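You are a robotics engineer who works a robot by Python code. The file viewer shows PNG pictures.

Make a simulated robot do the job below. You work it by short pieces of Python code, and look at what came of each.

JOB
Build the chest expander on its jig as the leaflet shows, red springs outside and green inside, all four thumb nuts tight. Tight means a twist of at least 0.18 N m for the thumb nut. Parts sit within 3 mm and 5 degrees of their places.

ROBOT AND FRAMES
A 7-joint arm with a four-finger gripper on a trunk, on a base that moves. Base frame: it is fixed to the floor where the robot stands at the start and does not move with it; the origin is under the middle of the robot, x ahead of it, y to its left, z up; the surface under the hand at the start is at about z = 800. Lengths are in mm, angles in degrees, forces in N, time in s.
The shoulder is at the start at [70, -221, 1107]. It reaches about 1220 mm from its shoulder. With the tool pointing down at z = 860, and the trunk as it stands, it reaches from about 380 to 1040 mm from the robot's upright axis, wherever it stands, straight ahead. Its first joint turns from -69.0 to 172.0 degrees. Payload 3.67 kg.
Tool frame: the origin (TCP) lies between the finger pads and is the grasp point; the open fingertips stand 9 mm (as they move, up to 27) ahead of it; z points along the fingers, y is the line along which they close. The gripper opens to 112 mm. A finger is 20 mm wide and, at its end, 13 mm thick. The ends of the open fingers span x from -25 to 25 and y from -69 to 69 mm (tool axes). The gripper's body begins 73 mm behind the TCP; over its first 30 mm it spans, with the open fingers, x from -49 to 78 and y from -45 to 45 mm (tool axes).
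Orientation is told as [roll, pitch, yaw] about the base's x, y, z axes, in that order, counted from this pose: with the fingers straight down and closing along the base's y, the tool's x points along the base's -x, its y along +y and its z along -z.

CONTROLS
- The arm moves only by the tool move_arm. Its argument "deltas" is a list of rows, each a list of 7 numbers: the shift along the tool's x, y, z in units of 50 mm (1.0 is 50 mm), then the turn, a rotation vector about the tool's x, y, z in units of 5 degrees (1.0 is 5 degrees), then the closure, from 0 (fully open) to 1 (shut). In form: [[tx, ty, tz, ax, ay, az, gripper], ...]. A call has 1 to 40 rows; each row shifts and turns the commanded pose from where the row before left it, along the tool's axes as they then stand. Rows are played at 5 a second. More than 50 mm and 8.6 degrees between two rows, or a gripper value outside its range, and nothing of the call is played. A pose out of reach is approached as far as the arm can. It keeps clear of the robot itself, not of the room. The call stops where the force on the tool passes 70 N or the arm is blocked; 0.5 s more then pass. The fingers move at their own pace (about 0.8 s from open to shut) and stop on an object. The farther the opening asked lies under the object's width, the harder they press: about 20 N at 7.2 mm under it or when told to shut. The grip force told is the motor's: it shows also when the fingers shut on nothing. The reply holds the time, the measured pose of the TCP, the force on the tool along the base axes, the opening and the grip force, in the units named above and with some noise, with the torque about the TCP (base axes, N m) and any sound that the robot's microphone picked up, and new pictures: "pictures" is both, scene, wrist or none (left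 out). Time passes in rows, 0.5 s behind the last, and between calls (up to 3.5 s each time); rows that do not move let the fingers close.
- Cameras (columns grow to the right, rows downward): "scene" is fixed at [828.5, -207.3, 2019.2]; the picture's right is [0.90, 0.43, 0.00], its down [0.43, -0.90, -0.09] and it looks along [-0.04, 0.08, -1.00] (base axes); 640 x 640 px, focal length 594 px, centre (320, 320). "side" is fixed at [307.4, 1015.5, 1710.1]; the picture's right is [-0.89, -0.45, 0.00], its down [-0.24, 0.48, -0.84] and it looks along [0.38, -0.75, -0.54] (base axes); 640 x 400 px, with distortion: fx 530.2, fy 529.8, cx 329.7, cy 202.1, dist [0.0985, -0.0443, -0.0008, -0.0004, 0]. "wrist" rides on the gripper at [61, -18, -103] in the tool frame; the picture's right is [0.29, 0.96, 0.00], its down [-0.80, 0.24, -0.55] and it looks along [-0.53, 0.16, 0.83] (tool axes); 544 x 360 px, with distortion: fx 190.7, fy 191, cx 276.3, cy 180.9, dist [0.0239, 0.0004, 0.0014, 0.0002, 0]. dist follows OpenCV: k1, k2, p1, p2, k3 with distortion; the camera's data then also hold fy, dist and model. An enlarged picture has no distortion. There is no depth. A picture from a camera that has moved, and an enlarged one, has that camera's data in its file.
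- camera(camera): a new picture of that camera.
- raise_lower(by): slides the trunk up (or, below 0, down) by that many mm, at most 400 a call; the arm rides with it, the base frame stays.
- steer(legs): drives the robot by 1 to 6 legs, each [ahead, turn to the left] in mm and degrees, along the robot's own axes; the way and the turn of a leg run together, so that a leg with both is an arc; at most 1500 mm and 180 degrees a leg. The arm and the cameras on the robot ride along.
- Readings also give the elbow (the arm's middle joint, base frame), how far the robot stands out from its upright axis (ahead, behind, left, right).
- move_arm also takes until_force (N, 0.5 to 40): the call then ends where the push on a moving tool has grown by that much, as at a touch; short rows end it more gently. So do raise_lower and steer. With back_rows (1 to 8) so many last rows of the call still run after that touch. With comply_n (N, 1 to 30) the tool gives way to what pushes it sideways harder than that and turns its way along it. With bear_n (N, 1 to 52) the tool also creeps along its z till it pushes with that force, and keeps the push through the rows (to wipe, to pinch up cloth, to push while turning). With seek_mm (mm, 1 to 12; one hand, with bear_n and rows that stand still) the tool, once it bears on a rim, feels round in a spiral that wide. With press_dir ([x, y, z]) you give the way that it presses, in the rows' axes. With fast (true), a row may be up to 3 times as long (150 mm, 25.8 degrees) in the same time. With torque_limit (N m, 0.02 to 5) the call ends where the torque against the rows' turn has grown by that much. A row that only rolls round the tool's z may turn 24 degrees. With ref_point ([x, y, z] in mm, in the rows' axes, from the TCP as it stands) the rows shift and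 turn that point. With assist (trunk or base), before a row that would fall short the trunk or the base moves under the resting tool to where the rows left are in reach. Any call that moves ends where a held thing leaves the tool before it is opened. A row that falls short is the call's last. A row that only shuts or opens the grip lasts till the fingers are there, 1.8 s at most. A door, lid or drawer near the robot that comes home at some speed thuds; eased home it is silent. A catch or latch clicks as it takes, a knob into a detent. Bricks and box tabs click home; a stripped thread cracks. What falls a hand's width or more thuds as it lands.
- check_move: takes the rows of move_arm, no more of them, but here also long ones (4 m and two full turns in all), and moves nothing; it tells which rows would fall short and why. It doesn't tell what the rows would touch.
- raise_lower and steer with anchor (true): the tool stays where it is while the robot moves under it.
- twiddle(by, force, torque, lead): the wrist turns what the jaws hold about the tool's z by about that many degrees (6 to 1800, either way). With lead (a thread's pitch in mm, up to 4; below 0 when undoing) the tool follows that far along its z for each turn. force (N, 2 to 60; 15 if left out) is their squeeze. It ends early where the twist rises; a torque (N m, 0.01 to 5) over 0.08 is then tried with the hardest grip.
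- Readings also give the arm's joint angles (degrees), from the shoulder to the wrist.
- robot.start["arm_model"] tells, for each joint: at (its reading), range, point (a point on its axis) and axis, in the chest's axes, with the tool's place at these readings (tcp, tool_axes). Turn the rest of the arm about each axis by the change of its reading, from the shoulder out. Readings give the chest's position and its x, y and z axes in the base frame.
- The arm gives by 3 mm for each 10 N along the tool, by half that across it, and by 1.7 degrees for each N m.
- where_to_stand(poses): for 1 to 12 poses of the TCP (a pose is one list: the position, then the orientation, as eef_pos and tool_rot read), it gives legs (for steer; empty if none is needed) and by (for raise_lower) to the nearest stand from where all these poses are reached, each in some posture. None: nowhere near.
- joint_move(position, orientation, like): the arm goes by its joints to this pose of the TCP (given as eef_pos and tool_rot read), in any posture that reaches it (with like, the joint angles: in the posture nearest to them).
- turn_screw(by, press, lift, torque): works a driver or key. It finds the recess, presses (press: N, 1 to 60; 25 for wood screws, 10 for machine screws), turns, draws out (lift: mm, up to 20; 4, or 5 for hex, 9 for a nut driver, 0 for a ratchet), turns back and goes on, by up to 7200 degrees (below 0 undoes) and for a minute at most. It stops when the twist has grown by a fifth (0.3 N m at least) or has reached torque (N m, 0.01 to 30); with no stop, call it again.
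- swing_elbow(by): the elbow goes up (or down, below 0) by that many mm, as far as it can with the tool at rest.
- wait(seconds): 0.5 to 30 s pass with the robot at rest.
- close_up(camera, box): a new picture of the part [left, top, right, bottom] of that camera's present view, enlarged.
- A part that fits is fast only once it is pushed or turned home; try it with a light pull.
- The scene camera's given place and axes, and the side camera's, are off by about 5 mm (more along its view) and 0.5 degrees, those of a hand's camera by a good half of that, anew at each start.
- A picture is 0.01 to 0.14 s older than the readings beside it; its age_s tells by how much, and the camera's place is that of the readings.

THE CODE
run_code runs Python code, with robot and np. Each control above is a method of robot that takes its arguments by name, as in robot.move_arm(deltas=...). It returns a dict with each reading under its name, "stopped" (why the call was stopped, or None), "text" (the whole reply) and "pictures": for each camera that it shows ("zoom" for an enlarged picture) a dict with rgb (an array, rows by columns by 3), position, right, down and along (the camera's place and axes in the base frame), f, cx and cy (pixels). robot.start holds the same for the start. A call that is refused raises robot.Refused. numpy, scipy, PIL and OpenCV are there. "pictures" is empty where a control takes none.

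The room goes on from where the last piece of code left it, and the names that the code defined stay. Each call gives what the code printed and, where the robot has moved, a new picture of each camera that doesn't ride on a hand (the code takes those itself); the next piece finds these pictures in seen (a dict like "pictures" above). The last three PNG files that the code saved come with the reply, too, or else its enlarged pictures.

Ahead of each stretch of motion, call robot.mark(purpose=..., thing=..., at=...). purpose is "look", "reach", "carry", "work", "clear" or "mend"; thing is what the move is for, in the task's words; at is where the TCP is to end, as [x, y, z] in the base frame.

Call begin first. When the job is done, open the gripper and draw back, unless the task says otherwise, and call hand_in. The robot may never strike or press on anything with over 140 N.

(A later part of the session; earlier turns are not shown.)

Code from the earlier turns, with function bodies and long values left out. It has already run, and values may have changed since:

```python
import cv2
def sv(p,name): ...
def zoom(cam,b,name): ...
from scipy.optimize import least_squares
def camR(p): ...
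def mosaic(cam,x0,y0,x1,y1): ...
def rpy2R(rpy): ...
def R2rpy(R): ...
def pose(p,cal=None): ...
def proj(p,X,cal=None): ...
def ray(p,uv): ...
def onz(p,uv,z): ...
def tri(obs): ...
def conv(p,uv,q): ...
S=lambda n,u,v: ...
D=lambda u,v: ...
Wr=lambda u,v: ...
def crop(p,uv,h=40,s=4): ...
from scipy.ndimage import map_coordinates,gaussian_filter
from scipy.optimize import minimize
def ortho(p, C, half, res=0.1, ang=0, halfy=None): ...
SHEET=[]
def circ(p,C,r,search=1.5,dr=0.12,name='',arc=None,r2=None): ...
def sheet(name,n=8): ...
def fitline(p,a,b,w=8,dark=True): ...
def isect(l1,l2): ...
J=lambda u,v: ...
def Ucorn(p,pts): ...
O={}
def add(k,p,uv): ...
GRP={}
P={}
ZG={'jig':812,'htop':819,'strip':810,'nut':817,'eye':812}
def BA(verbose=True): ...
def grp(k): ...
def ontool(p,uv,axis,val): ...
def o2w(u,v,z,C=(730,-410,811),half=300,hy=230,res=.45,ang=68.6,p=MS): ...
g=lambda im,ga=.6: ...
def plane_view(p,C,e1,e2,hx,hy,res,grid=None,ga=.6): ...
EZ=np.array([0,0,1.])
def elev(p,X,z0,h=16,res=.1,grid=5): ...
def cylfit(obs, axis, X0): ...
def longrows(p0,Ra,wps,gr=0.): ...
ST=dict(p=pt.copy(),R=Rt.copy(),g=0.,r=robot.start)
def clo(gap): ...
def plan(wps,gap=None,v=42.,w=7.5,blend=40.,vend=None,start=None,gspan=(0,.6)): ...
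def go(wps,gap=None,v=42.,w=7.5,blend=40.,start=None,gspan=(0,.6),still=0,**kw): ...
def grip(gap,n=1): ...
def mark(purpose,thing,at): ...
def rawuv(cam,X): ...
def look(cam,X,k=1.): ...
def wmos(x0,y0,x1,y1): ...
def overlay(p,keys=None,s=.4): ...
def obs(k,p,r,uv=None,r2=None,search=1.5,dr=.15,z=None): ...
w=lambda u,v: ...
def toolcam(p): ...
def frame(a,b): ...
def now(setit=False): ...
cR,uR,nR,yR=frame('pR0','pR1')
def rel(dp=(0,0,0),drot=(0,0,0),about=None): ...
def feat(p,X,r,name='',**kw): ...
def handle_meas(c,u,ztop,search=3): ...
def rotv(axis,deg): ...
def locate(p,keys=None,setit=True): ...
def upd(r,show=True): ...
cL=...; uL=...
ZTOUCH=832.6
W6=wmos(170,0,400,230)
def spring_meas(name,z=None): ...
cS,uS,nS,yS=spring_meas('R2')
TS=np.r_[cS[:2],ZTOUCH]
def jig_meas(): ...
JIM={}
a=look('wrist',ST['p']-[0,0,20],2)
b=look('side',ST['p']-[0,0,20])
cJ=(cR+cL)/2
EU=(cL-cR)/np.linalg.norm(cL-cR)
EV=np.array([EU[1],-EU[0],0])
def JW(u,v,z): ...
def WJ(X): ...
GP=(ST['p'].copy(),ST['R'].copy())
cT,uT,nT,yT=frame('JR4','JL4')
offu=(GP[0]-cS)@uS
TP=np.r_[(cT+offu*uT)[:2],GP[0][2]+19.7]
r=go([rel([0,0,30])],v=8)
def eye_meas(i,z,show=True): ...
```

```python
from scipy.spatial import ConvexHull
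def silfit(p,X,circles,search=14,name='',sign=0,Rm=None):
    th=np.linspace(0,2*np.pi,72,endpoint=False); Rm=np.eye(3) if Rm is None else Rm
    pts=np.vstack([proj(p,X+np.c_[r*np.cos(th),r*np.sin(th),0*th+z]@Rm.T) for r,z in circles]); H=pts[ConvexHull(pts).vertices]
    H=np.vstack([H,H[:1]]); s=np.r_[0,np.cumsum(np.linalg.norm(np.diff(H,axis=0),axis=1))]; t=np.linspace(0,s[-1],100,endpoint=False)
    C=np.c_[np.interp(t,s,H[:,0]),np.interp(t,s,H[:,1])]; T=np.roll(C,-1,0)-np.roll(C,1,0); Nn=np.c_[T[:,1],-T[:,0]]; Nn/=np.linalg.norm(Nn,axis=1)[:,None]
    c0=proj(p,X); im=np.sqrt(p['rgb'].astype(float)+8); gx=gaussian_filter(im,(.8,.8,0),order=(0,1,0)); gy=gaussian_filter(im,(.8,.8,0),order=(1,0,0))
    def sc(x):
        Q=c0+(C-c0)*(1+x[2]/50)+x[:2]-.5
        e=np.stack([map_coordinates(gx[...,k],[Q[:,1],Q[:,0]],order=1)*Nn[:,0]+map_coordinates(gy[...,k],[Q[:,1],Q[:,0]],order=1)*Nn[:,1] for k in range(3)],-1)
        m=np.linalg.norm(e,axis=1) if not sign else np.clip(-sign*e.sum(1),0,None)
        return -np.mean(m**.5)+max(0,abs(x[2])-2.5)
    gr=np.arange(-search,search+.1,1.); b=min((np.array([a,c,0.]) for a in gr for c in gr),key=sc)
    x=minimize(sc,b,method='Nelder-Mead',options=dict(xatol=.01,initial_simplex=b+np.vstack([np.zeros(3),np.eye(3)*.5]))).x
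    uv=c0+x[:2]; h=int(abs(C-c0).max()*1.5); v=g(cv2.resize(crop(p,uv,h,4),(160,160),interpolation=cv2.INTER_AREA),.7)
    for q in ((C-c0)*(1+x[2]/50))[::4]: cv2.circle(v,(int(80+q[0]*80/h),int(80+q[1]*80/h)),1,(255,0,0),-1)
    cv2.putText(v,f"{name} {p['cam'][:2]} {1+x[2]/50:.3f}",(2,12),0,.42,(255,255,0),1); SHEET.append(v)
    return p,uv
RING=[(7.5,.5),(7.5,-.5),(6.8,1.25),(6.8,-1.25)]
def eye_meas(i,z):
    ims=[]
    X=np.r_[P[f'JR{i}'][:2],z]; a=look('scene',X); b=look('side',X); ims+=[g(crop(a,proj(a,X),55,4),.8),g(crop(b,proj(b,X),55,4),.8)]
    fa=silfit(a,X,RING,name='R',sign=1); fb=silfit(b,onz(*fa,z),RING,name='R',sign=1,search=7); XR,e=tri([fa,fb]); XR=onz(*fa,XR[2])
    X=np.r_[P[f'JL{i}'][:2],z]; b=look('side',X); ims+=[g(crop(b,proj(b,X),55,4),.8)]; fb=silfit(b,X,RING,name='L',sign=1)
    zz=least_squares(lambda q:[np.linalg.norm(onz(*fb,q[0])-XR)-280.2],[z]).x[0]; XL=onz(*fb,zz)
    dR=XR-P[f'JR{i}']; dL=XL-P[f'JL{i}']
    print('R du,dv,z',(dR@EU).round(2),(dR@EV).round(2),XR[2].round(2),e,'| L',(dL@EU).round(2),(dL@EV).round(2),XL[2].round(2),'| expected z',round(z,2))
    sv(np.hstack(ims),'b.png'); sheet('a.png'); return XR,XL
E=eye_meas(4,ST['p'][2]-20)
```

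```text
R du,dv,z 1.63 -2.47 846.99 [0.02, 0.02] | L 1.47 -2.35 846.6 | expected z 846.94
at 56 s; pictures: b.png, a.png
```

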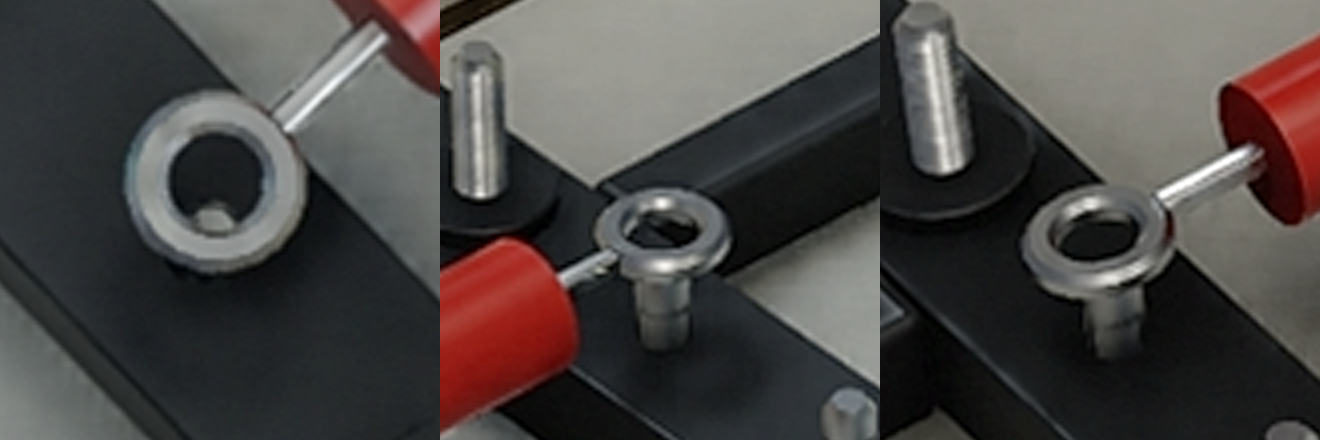

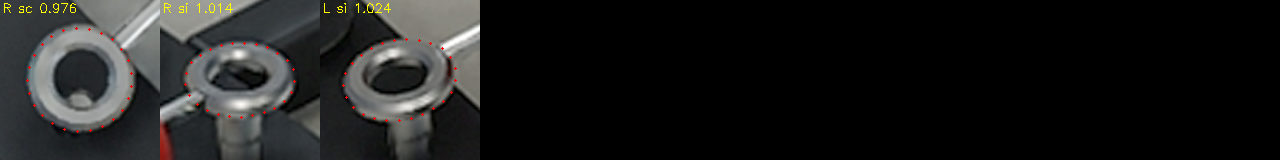

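```python
def eye_corr(E,i,z,gain=1.):
    a,b=P[f'JR{i}'],P[f'JL{i}']; c=(E[0]+E[1])/2; d=np.r_[((a+b)/2-c)[:2]*gain,z-c[2]]
    u=(E[1]-E[0]); u/=np.linalg.norm(u); t=(b-a)/np.linalg.norm(b-a); w=np.degrees(np.cross(u,t))*gain
    return rel(d,w,about=c)
go([eye_corr(E,4,842.3)],v=4,still=2)
E=eye_meas(4,ST['p'][2]-20)
```

```text
t: 57.8 | eef_pos: [921.7, 142.9, 863.3] | tool_rot: [-0.1, 0.0, 68.8] | ft_force: [-0.6, 0.1, -1.1] | mean force: [-0.29, -0.14, -1.36] | moment: [0.0, 0.01, 0.0] | finger_gap: 15.1 | grasp_force: 20.3 | joint angles: [128.3, 12.9, 0.0, 82.2, -11.4, -45.8, -39.5] | joints allow a turn about the tool's z of: [250.0, -160.0]
  state [921.77 142.49 864.07] [-0.17  0.11 68.77]
  rows 6 err [-1.9   0.11  1.62] [-0.18  0.08 -0.03] stopped None
R du,dv,z 0.4 -0.85 844.24 [0.08, 0.08] | L 0.23 -1.06 843.66 | expected z 844.07
at 58 s; pictures: scene, side, b.png, a.png
```

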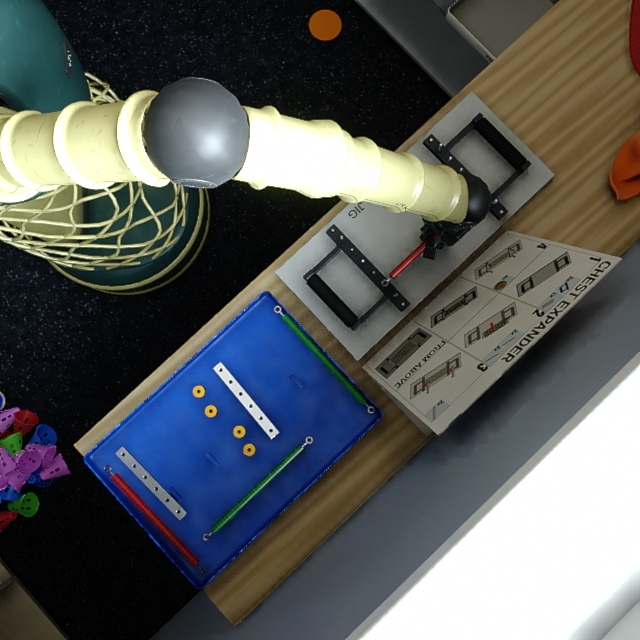

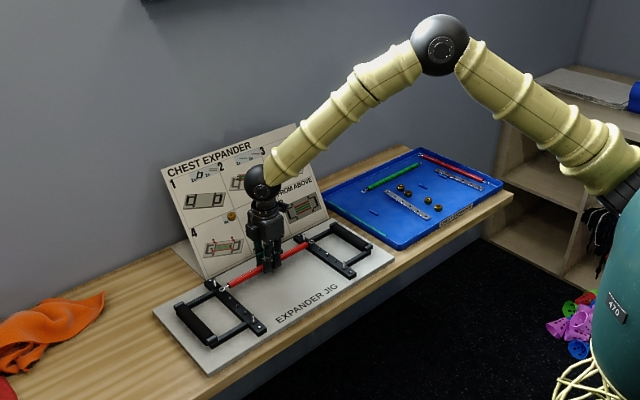

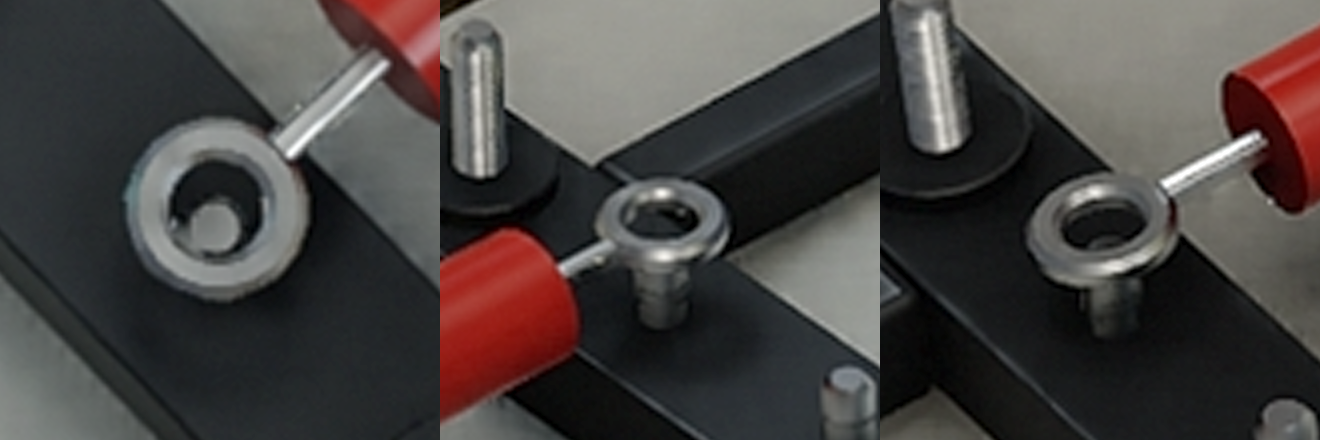

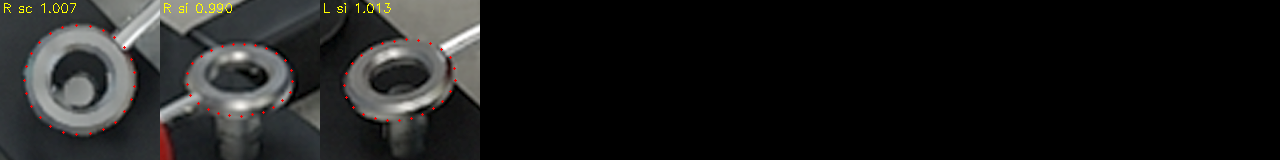

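```python
go([eye_corr(E,4,842.5,.3),eye_corr(E,4,831.3,.3)],v=2.5,blend=1,until_force=3.5)
E=eye_meas(4,ST['p'][2]-20)
```

```text
t: 59.6 | eef_pos: [923.2, 142.4, 851.2] | tool_rot: [-0.2, 0.0, 68.8] | ft_force: [0.9, -0.7, 1.1] | moment: [-0.19, 0.07, -0.01] | finger_gap: 15.1 | grasp_force: 19.4 | joint angles: [127.3, 12.9, 0.1, 81.9, -11.4, -45.1, -39.5] | joints allow a turn about the tool's z of: [250.0, -160.0]
  state [923.27 142.17 852.31] [-0.26  0.02 68.8 ]
  rows 8 err [ 1.27 -0.12  0.89] [ 0.02 -0.1   0.05] stopped None
R du,dv,z 0.57 0.58 833.11 [0.08, 0.08] | L 0.4 1.21 832.46 | expected z 832.31
at 60 s; pictures: scene, side, b.png, a.png
```

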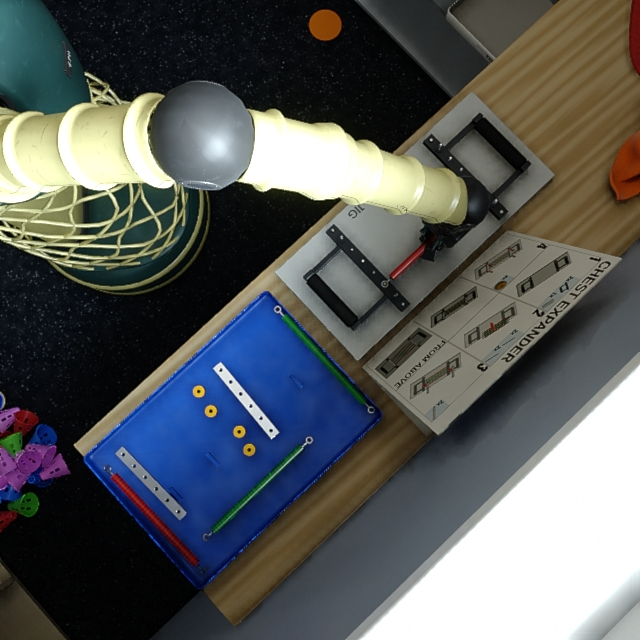

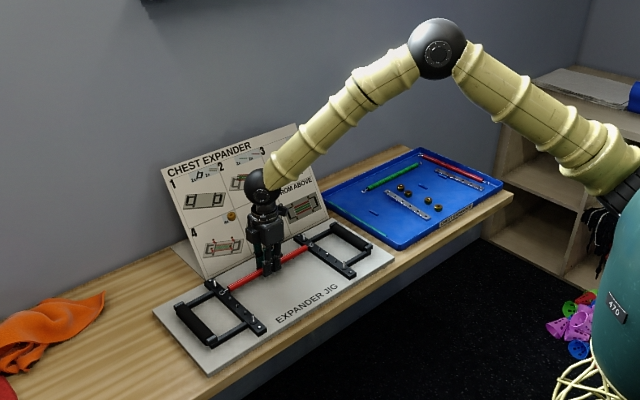

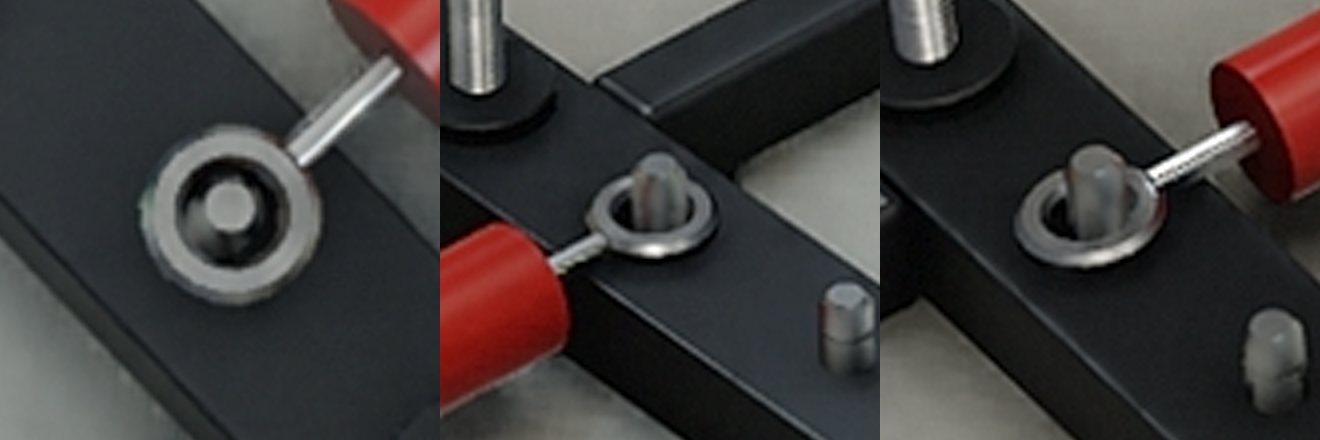

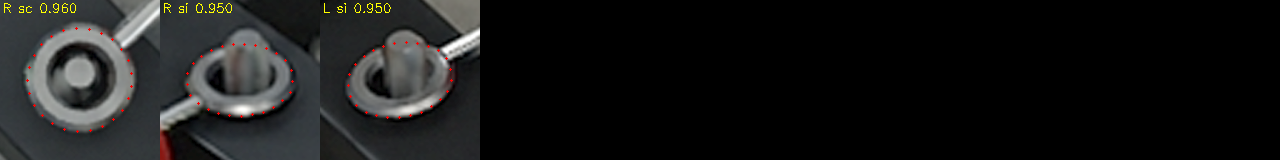

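```python
cS,uS,nS,yS=spring_meas('G2'); SHEET.clear(); print(cS,yS,np.linalg.norm(P['G2e0']-P['G2e1']))
TS=np.r_[cS[:2],ZTOUCH]
mark('clear','red spring',ST['p'])
grip(20)
mark('reach','green spring',TS)
go([rel([0,0,55]),(JW(-420,100,905),None),(TS+[0,0,65],[0,0,yS]),(TS+[0,0,19],None)],blend=26,still=4)
print('lateral',(ST['p']-TS)@nS)
W7=look('wrist',np.r_[cS[:2],812]-30*uS,2.2); sv(plane_view(W7,np.r_[cS[:2],812.1],nS,-uS,50,70,.2,5),'b.png')
a=look('scene',cJ,2.2); sv(g(a['rgb'],.8),'a.png')
```

```text
[ 819.18 -470.3   813.28] 68.62383656520588 280.09500648095445
t: 60.2 | eef_pos: [923.1, 141.4, 849.6] | tool_rot: [-0.1, 0.0, 68.8] | ft_force: [-0.3, 0.0, -0.1] | mean force: [0.38, -0.27, 0.46] | moment: [0.01, 0.02, -0.03] | finger_gap: 19.8 | grasp_force: 0.0 | joint angles: [127.3, 13.0, 0.0, 82.1, -11.4, -44.9, -39.5] | joints allow a turn about the tool's z of: [250.0, -160.0]
  state [923.16 141.97 850.55] [-0.25  0.02 68.81]
t: 65.3 | eef_pos: [821.3, -473.1, 850.8] | tool_rot: [0.1, -0.3, 68.9] | ft_force: [0.5, -0.1, 1.0] | mean force: [-0.03, 0.13, -0.09] | moment: [-0.01, 0.05, -0.04] | finger_gap: 19.8 | grasp_force: 0.0 | joint angles: [156.7, 42.7, -45.3, 96.5, -14.4, -37.5, -84.2] | joints allow a turn about the tool's z of: [310.0, -100.0]
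  state [ 820.54 -472.74  851.45] [-0.03 -0.24 68.89]
  rows 23 err [ 1.36 -2.44 -0.15] [ 0.21 -0.11  0.26] stopped None
lateral -2.1531561939821127
at 65 s; pictures: scene, side, b.png, a.png
```

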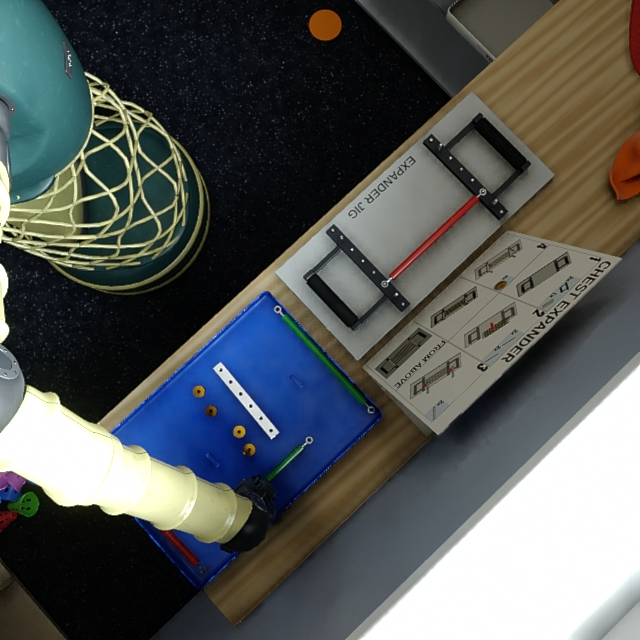

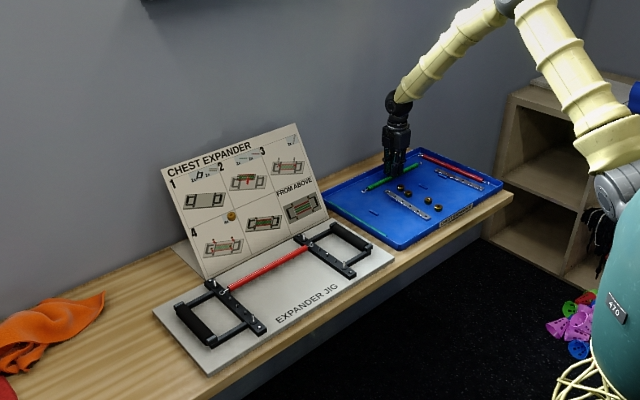

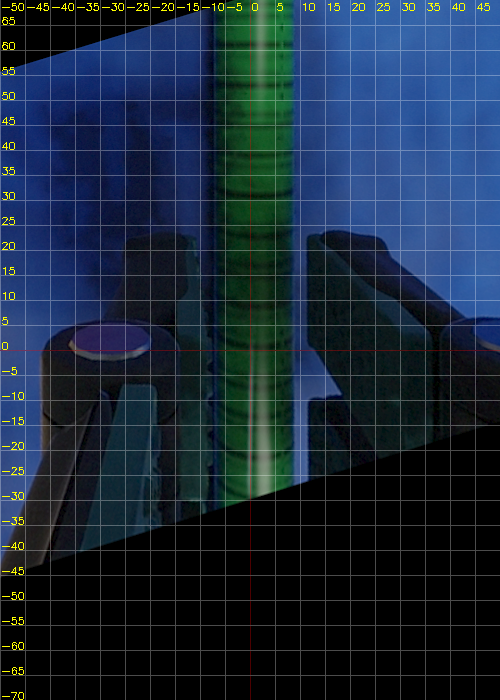

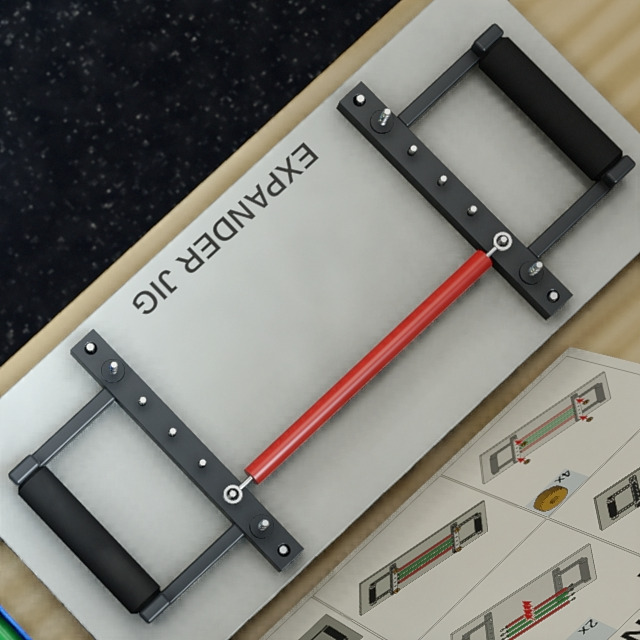

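```python
def jig_meas(idx=range(6)):
    for s,c,u in (('R',cR,uR),('L',cL,uL)):
        a=look('scene',c); JIM[s]=a; o=[]
        for i in idx:
            k=f'J{s}{i}'; old=P[k].copy(); O[k]=[]; P[k]=obs(k,a,2.13,search=.75,dr=.06); d=P[k]-old; o.append((i,round(float(d@EU),2),round(float(d@EV),2)))
        print(s,'moved',o)
jig_meas(); SHEET.clear()
def pick_low(TS,yaw,gap,zmax=834.3):
    r=go([(TS+[0,0,15.5],[0,0,yaw]),(TS+[0,0,-1.],None)],gap=gap,v=4,blend=2,until_force=3)
    assert ST['p'][2]<zmax
    ST['g']=1.; upd(robot.move_arm(deltas=[[0,0,-.006,0,0,0,1.],[0,0,0,0,0,0,1.],[0,0,0,0,0,0,1.]]))
pick_low(TS,yS,24)
assert 14<ST['r']['finger_gap']<16
GP=(ST['p'].copy(),ST['R'].copy())
cT,uT,nT,yT=frame('JR3','JL3'); offu=(GP[0]-cS)@uS
TP=np.r_[(cT+offu*uT)[:2],GP[0][2]+19.7]
mark('carry','green spring',TP)
r=go([rel([0,0,30])],v=10)
if not r['stopped'] and r['finger_gap']>13:
    go([(ST['T'][0]+[0,0,25],None),(JW(-470,85,902),None),(TP+[0,0,50],[0,0,yT]),(TP+[0,0,13],None)],start=ST['T'],blend=30,v=36,still=3)
    E=eye_meas(3,ST['p'][2]-20)
```

```text
R moved [(0, -0.0, -0.01), (1, -0.0, 0.0), (2, 0.0, -0.0), (3, 0.02, 0.03), (4, 0.01, 0.04), (5, 0.01, -0.01)]
L moved [(0, 0.0, 0.01), (1, -0.0, -0.01), (2, 0.01, 0.0), (3, -0.02, 0.01), (4, 0.06, -0.01), (5, 0.0, -0.01)]
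t: 67.4 | eef_pos: [819.3, -468.8, 834.2] | tool_rot: [0.2, 0.4, 68.8] | ft_force: [1.0, 0.6, 0.1] | moment: [-0.02, -0.02, -0.02] | finger_gap: 24.0 | grasp_force: 0.1 | joint angles: [154.8, 43.1, -44.5, 96.9, -14.7, -36.0, -83.5] | joints allow a turn about the tool's z of: [310.0, -110.0] | stopped in row 8: the force on the tool changed by as much as was asked; the commanded pose now lies on the row's line, as far along as the tool got
  state [ 819.03 -469.03  835.03] [ 0.08  0.43 68.79]
  rows 8 err [-0.15  1.27  3.43] [-0.37  0.23  0.17] stopped stopped in row 8: the force on the tool changed by as much as was asked; the commanded pose now lies on the row's line, as far along as the tool got
Traceback (most recent call last):
  File "code41", line 13, in <module>
    pick_low(TS,yS,24)
    ~~~~~~~~^^^^^^^^^^
  File "code41", line 11, in pick_low
    assert ST['p'][2]<zmax
           ^^^^^^^^^^^^^^^
AssertionError
at 67 s; pictures: scene, side, 421_zoom.png, 422_zoom.png
```

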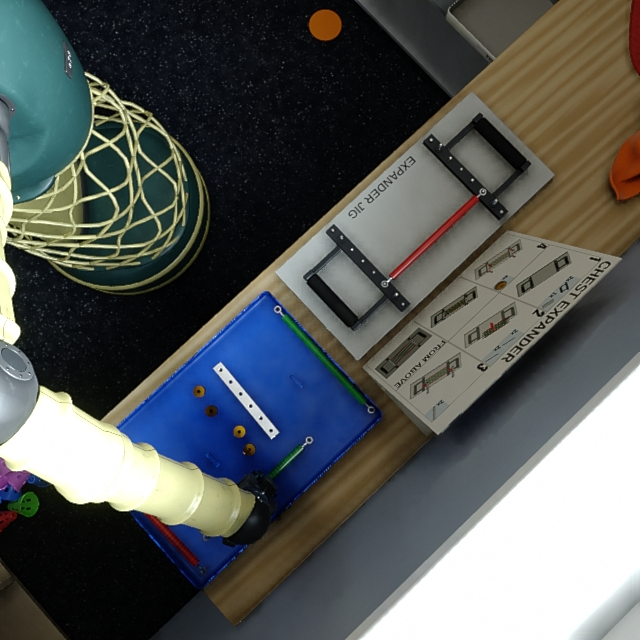

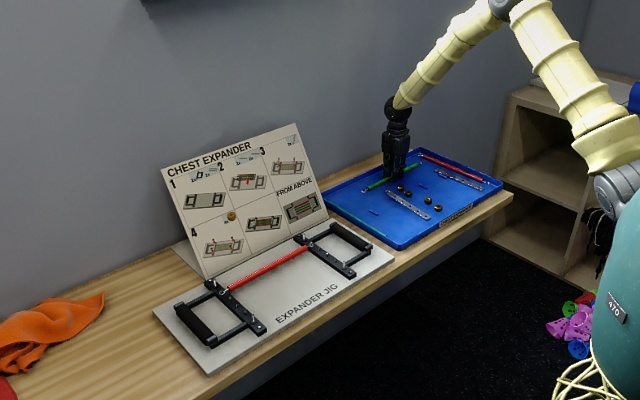

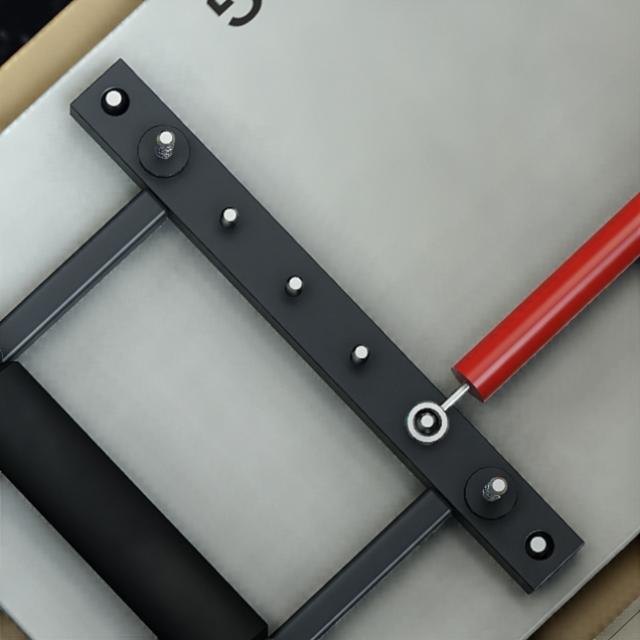

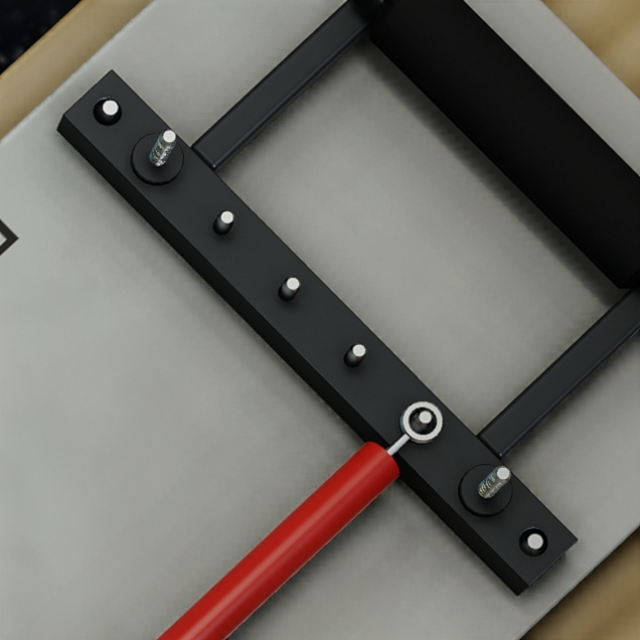

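```python
a=look('wrist',ST['p']-[0,0,20],2); b=look('side',ST['p']-[0,0,20]); sv(g(a['rgb']),'a.png'); sv(g(b['rgb']),'b.png')
```

```text
at 67 s; pictures: a.png, b.png
```

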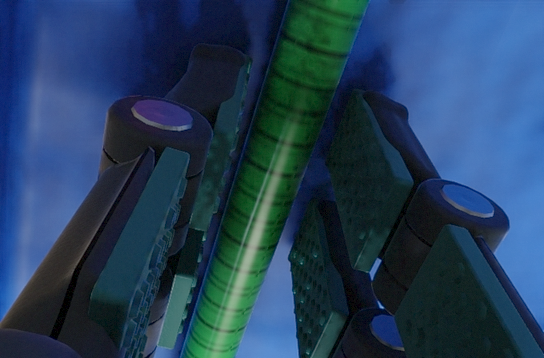

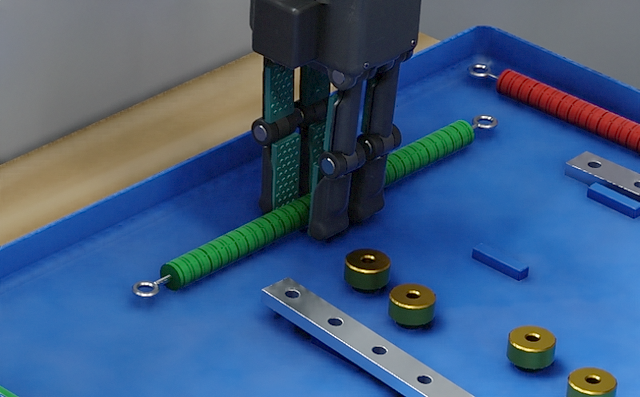

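```python
go([rel([0,0,-2.6])],v=3,still=2)
def shut_low(z=832.5):
    dz=float(np.clip(ST['p'][2]-z,-1,2.5)) if ST['r']['ft_force'][2]<2 else 0.
    rows=[[0,0,dz/50,0,0,0,ST['g']]] if dz>.6 else []
    ST['g']=1.; return upd(robot.move_arm(deltas=rows+[[0,0,0,0,0,0,1.]]*3))
shut_low()
assert 14<ST['r']['finger_gap']<16 and ST['p'][2]<833.6
def carry_spring(i,thing,via):
    GP=(ST['p'].copy(),ST['R'].copy())
    cT,uT,nT,yT=frame(f'JR{i}',f'JL{i}'); offu=(GP[0]-cS)@uS
    TP=np.r_[(cT+offu*uT)[:2],GP[0][2]+19.7]
    mark('carry',thing,TP)
    r=go([rel([0,0,30])],v=10)
    if not r['stopped'] and r['finger_gap']>13:
        go([(ST['T'][0]+[0,0,25],None)]+via+[(TP+[0,0,50],[0,0,yT]),(TP+[0,0,13],None)],start=ST['T'],blend=30,v=36,still=3)
        return eye_meas(i,ST['p'][2]-(GP[0][2]-812.1))
E=carry_spring(3,'green spring',[(JW(-470,85,902),None)])
```

```text
t: 68.4 | eef_pos: [818.8, -469.9, 831.4] | tool_rot: [0.2, 0.3, 68.8] | ft_force: [-1.2, -1.4, 3.2] | mean force: [-0.71, -0.95, 3.97] | moment: [0.02, -0.05, -0.03] | finger_gap: 24.0 | grasp_force: 0.2 | joint angles: [154.7, 43.3, -44.4, 96.8, -14.7, -35.8, -83.5] | joints allow a turn about the tool's z of: [310.0, -110.0]
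  state [ 818.69 -469.57  831.79] [ 0.11  0.27 68.75]
  rows 5 err [-0.34 -0.55 -0.65] [ 0.16 -0.03 -0.04] stopped None
t: 70.0 | eef_pos: [820.3, -468.2, 831.0] | tool_rot: [0.0, 0.0, 68.6] | ft_force: [-0.2, -0.7, 4.2] | mean force: [-0.52, -1.23, 3.92] | moment: [-0.19, 0.06, -0.08] | finger_gap: 14.9 | grasp_force: 19.8 | joint angles: [154.8, 43.4, -44.4, 96.8, -14.6, -35.7, -83.6] | joints allow a turn about the tool's z of: [310.0, -110.0]
  state [ 819.72 -468.86  831.36] [-0.04  0.02 68.7 ]
t: 72.2 | eef_pos: [820.3, -470.6, 857.5] | tool_rot: [0.1, 0.0, 68.7] | ft_force: [0.1, 0.5, -1.0] | moment: [0.02, -0.01, 0.01] | finger_gap: 14.9 | grasp_force: 19.8 | joint angles: [157.1, 41.6, -45.5, 97.3, -14.4, -37.7, -83.7] | joints allow a turn about the tool's z of: [310.0, -100.0]
  state [ 819.91 -470.4   857.79] [ 0.03  0.03 68.77]
  rows 5 err [ 0.18 -1.54 -3.57] [0.02 0.07 0.07] stopped None
t: 77.3 | eef_pos: [894.8, 152.3, 860.8] | tool_rot: [0.1, 0.0, 68.7] | ft_force: [-1.3, -0.6, -0.9] | mean force: [-0.29, -0.17, -0.83] | moment: [0.05, -0.02, 0.03] | finger_gap: 14.9 | grasp_force: 19.8 | joint angles: [129.2, 4.6, -7.7, 86.0, 4.6, -43.3, -49.0] | joints allow a turn about the tool's z of: [190.0, -160.0]
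  state [894.54 153.37 861.52] [ 0.05  0.05 68.76]
  rows 25 err [ 1.85 -0.25 -2.53] [-0.03  0.06 -0.1 ] stopped None
R du,dv,z 0.94 1.1 841.27 [0.1, 0.1] | L 0.95 3.47 839.97 | expected z 842.27
at 77 s; pictures: scene, side, b.png, a.png
```

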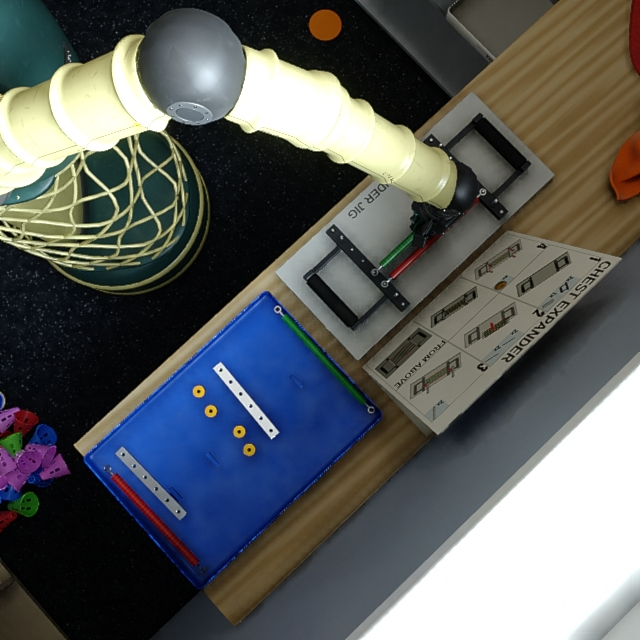

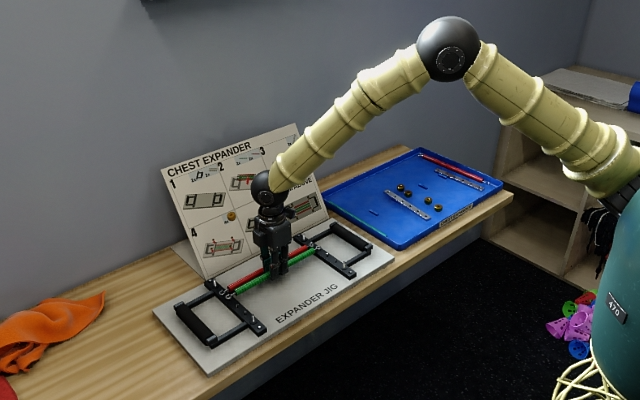

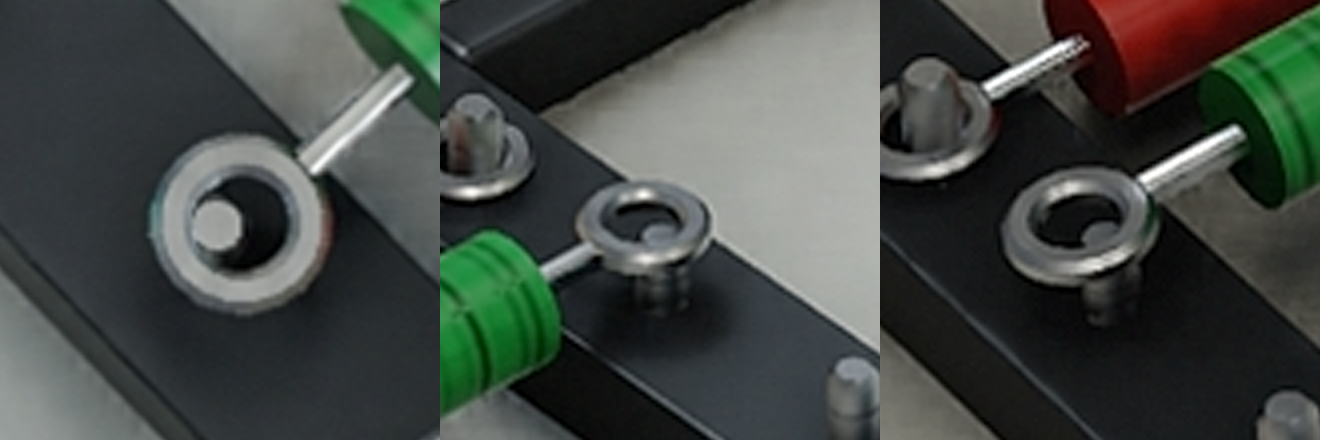

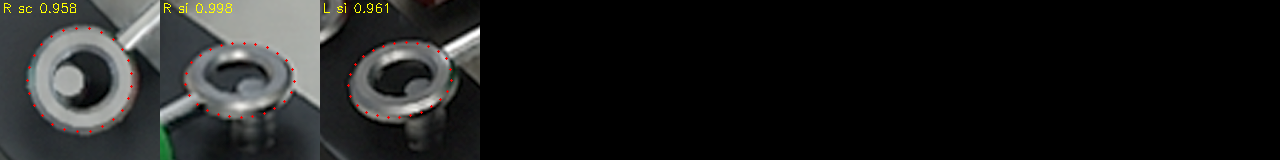

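```python
X=np.r_[P['JL3'][:2],842.5]; b=look('side',X); X2=np.r_[P['JR3'][:2],842.5]; b2=look('side',X2)
sv(np.hstack([plane_view(b2,X2,EU,-EV,14,14,.06,2),plane_view(b,X,EU,-EV,14,14,.06,2)]),'c.png')
for bb,XX in ((b2,X2),(b,X)):
    f=feat(bb,XX,4.3,'e',r2=6.6,search=3,dr=.04); d=onz(*f,842.5)-XX; print(d@EU,d@EV)
a=look('scene',JW(-70,16,841)); sv(plane_view(a,np.r_[((P['JR3']*3+P['JL3'])/4)[:2],841.3],uT,nT,85,15,.14,5),'d.png')
sheet('a.png')
```

```text
2.113742348228278 -0.2293771958904535
1.536671579891114 1.9402192437868135
at 77 s; pictures: c.png, d.png, a.png
```

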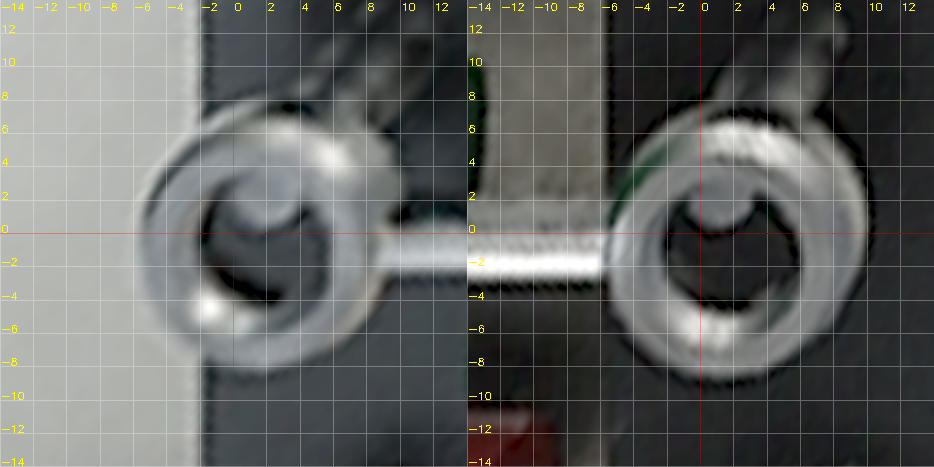

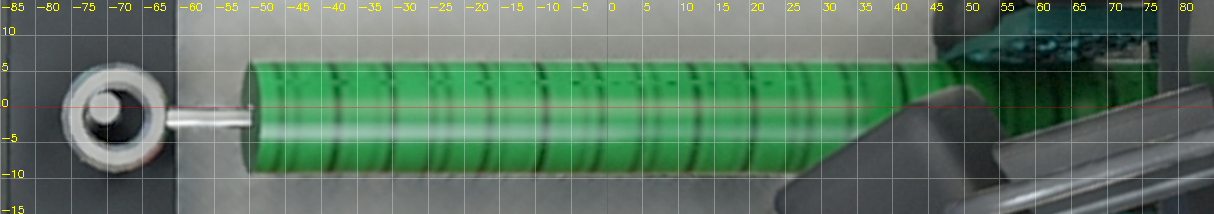

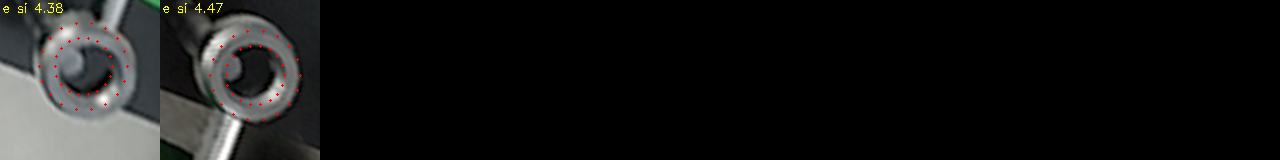

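```python
def eye_view(i,z):
    X=np.r_[P[f'JL{i}'][:2],z+1.2]; X2=np.r_[P[f'JR{i}'][:2],z+1.2]
    sv(np.hstack([plane_view(look(c,Y),Y,EU,-EV,12,12,.075,2) for c,Y in (('scene',X2),('side',X2),('scene',X),('side',X))]),'c.png')
d=-1.2*EU-1.8*EV
go([rel(d+[0,0,.3])],v=3,still=1); T=ST['T']
r=go([(T[0]-[0,0,10],None)],start=T,v=2.5,until_force=3.5)
eye_view(3,ST['p'][2]-20.2)
```

```text
t: 78.2 | eef_pos: [892.4, 153.9, 860.8] | tool_rot: [0.0, 0.0, 68.7] | ft_force: [0.5, 0.9, -1.5] | moment: [0.0, 0.0, 0.0] | finger_gap: 14.9 | grasp_force: 19.8 | joint angles: [129.4, 4.5, -7.7, 86.4, 4.6, -43.0, -48.9] | joints allow a turn about the tool's z of: [180.0, -160.0]
  state [892.14 153.49 861.54] [-0.01  0.03 68.78]
  rows 4 err [-0.28  0.59 -0.28] [-0.   -0.06  0.02] stopped None
t: 80.2 | eef_pos: [891.7, 153.0, 851.2] | tool_rot: [0.0, 0.0, 68.7] | ft_force: [-1.0, -0.1, 0.1] | moment: [0.17, -0.05, 0.04] | finger_gap: 14.9 | grasp_force: 19.4 | joint angles: [128.8, 4.6, -7.6, 86.4, 4.5, -42.4, -48.9] | joints allow a turn about the tool's z of: [190.0, -160.0] | stopped in row 6: the force on the tool changed by as much as was asked; the commanded pose now lies on the row's line, as far along as the tool got
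  state [892.7  152.92 852.51] [-0.06  0.05 68.72]
  rows 6 err [0.28 0.01 0.69] [-0.04 -0.1  -0.03] stopped stopped in row 6: the force on the tool changed by as much as was asked; the commanded pose now lies on the row's line, as far along as the tool got
at 80 s; pictures: scene, side, c.png
```

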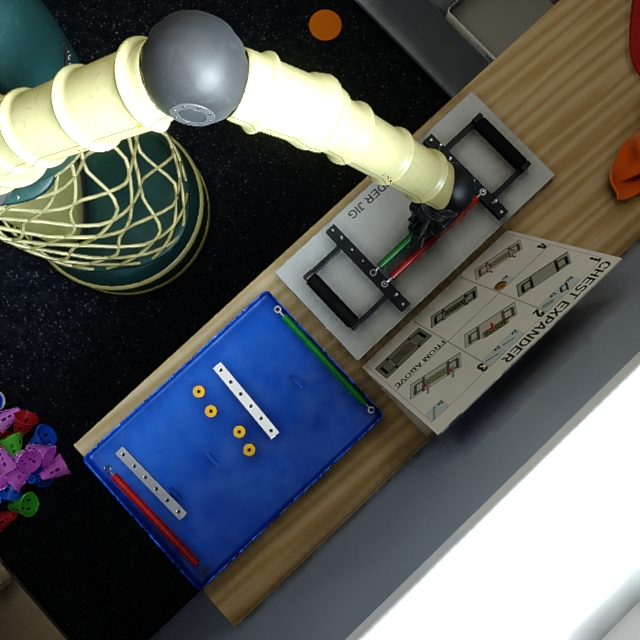

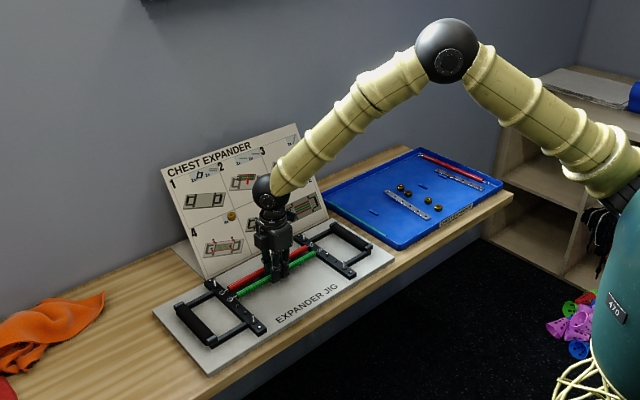

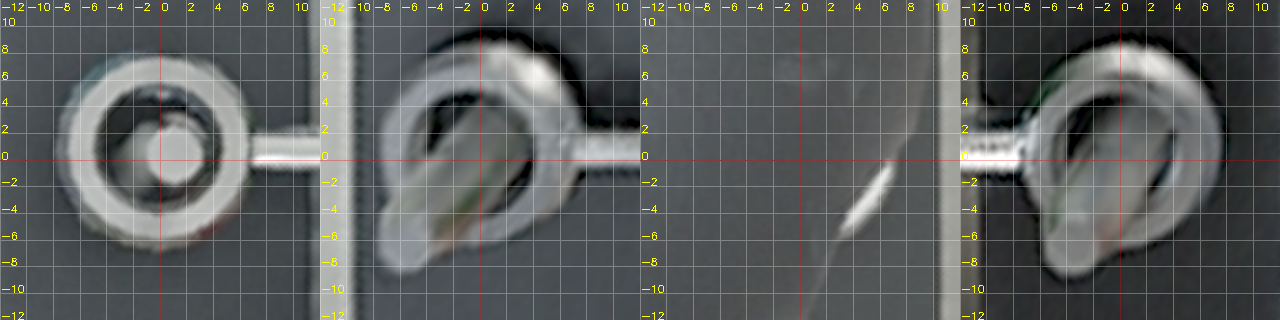

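```python
cS,uS,nS,yS=spring_meas('G1'); SHEET.clear(); print(cS,yS,WJ(cS),WJ(P['G1e0']),WJ(P['G1e1']))
G0=cS.copy(); U0,V0=WJ(cS)[:2]
a=look('scene',cS); b=look('side',cS)
sv(np.hstack([plane_view(q,JW(U0,V0,827.2),EU,-EV,20,30,.1,5) for q in (a,b)]),'a.png')
mark('clear','green spring',ST['p'])
grip(19)
TG=JW(U0-17.2,V0,819.6+27.6)
mark('reach','green spring',TG)
go([rel([0,0,52]),(TG+[0,0,55],[0,0,68.7]),(TG+[0,0,14],None)],gap=40,gspan=(.2,1),blend=24,v=36,still=3)
print(WJ(ST['p'])-WJ(TG))
W8=wmos(0,40,544,240); sv(overlay(W8,['G1e0','G1e1']),'b.png')
b=look('side',cS); sv(g(b['rgb']),'c.png')
```

```text
[ 826.73 -180.04  813.28] 158.6802652715838 [-332.88   76.13  813.28] [-332.86  -64.03  813.28] [-332.89  216.28  813.28]
t: 80.8 | eef_pos: [890.7, 153.2, 851.4] | tool_rot: [0.1, 0.0, 68.7] | ft_force: [0.1, 0.3, 0.2] | mean force: [-0.25, -0.15, -0.52] | moment: [0.0, 0.0, 0.0] | finger_gap: 18.7 | grasp_force: 0.0 | joint angles: [128.8, 4.7, -7.6, 86.5, 4.5, -42.3, -48.9] | joints allow a turn about the tool's z of: [190.0, -160.0]
  state [891.07 153.23 851.68] [ 0.05  0.04 68.78]
t: 85.0 | eef_pos: [820.7, -195.5, 863.5] | tool_rot: [0.1, 0.1, 68.7] | ft_force: [0.4, 0.2, 0.4] | mean force: [0.02, 0.18, -0.41] | moment: [-0.03, 0.02, -0.03] | finger_gap: 39.9 | grasp_force: 0.0 | joint angles: [146.4, 25.0, -26.3, 108.1, -8.0, -31.3, -65.8] | joints allow a turn about the tool's z of: [300.0, -150.0]
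  state [ 820.27 -195.57  864.22] [ 0.03  0.14 68.74]
  rows 17 err [-0.21  0.5   3.02] [-0.12  0.07  0.04] stopped None
[ 0.39 -0.38 17.02]
at 85 s; pictures: scene, side, a.png, b.png, c.png
```

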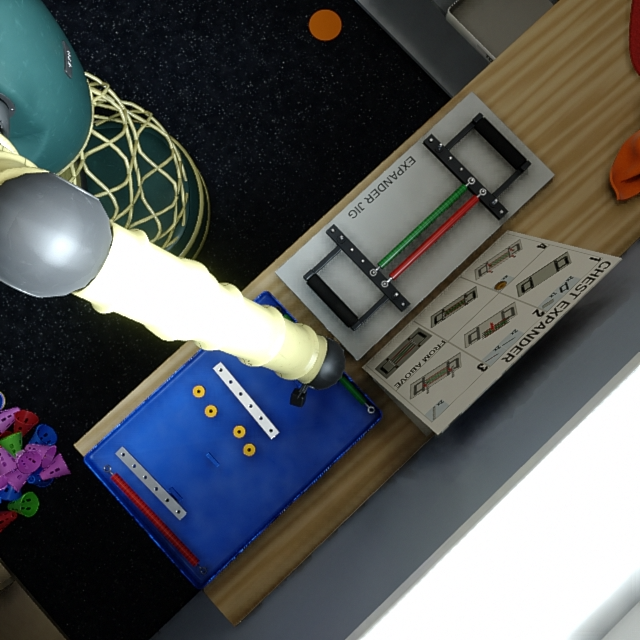

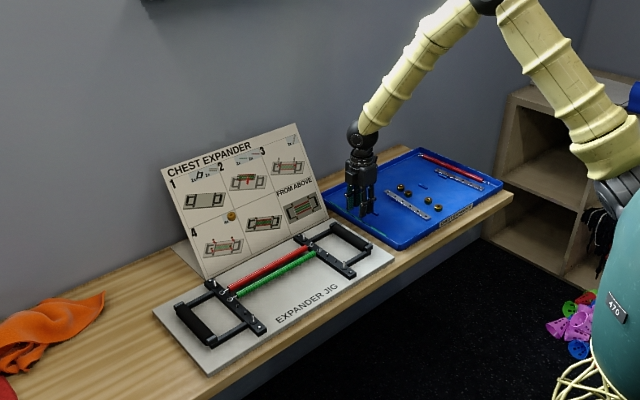

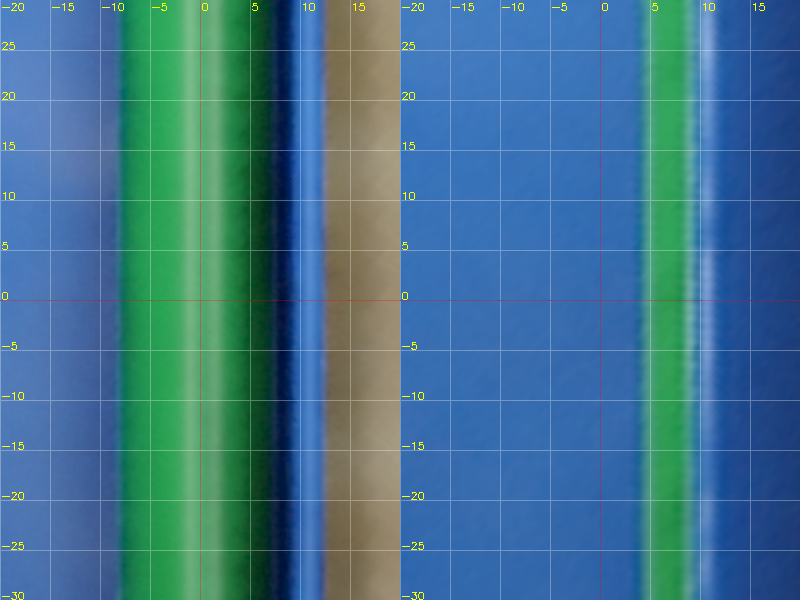

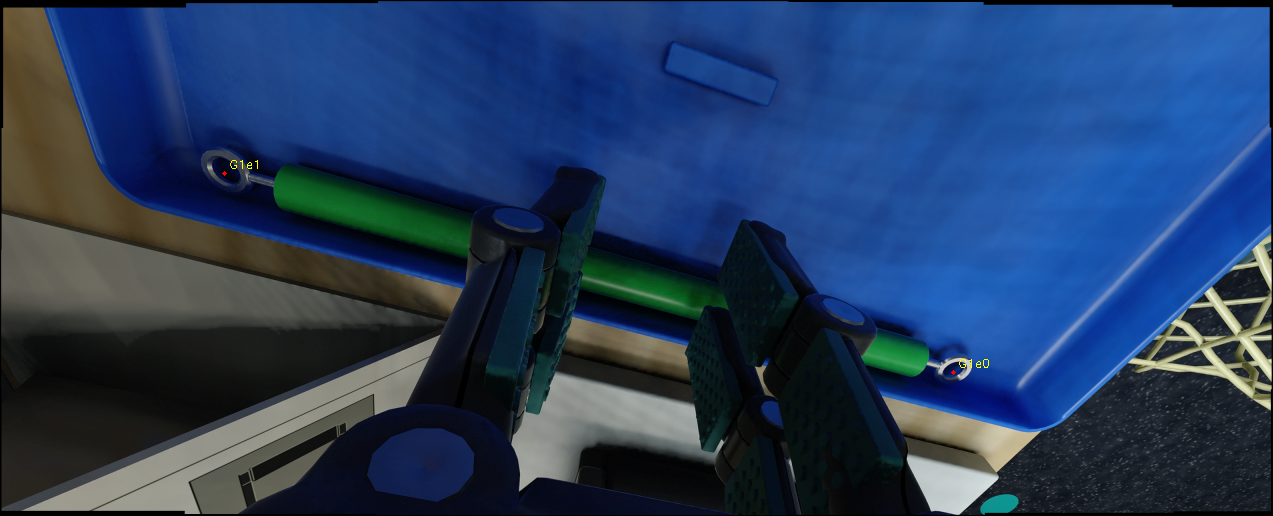

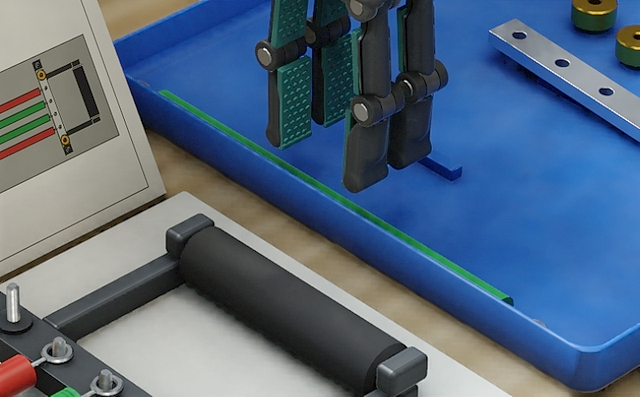

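```python
for k in ('G1e0','G1e1'):
    P[k+'m']=np.r_[P[k][:2],812.1]; f=silfit(W8,P[k+'m'],RING,search=16,name=k); O[k+'m']=[f]
sheet('a.png'); pl,Rl=locate(W8,['G1e0m','G1e1m'],setit=False); print(WJ(pl)-WJ(TG))
sv(plane_view(b,JW(U0,V0-32,830),-EU,EZ,50,30,.1,5),'b.png')
```

```text
located [ 820.55 -195.09  864.14] [-0.02  0.14 68.8 ] vs state [ 0.28  0.48 -0.08] maxres 0.4
[ 0.93 -0.29 16.94]
at 85 s; pictures: a.png, b.png
```

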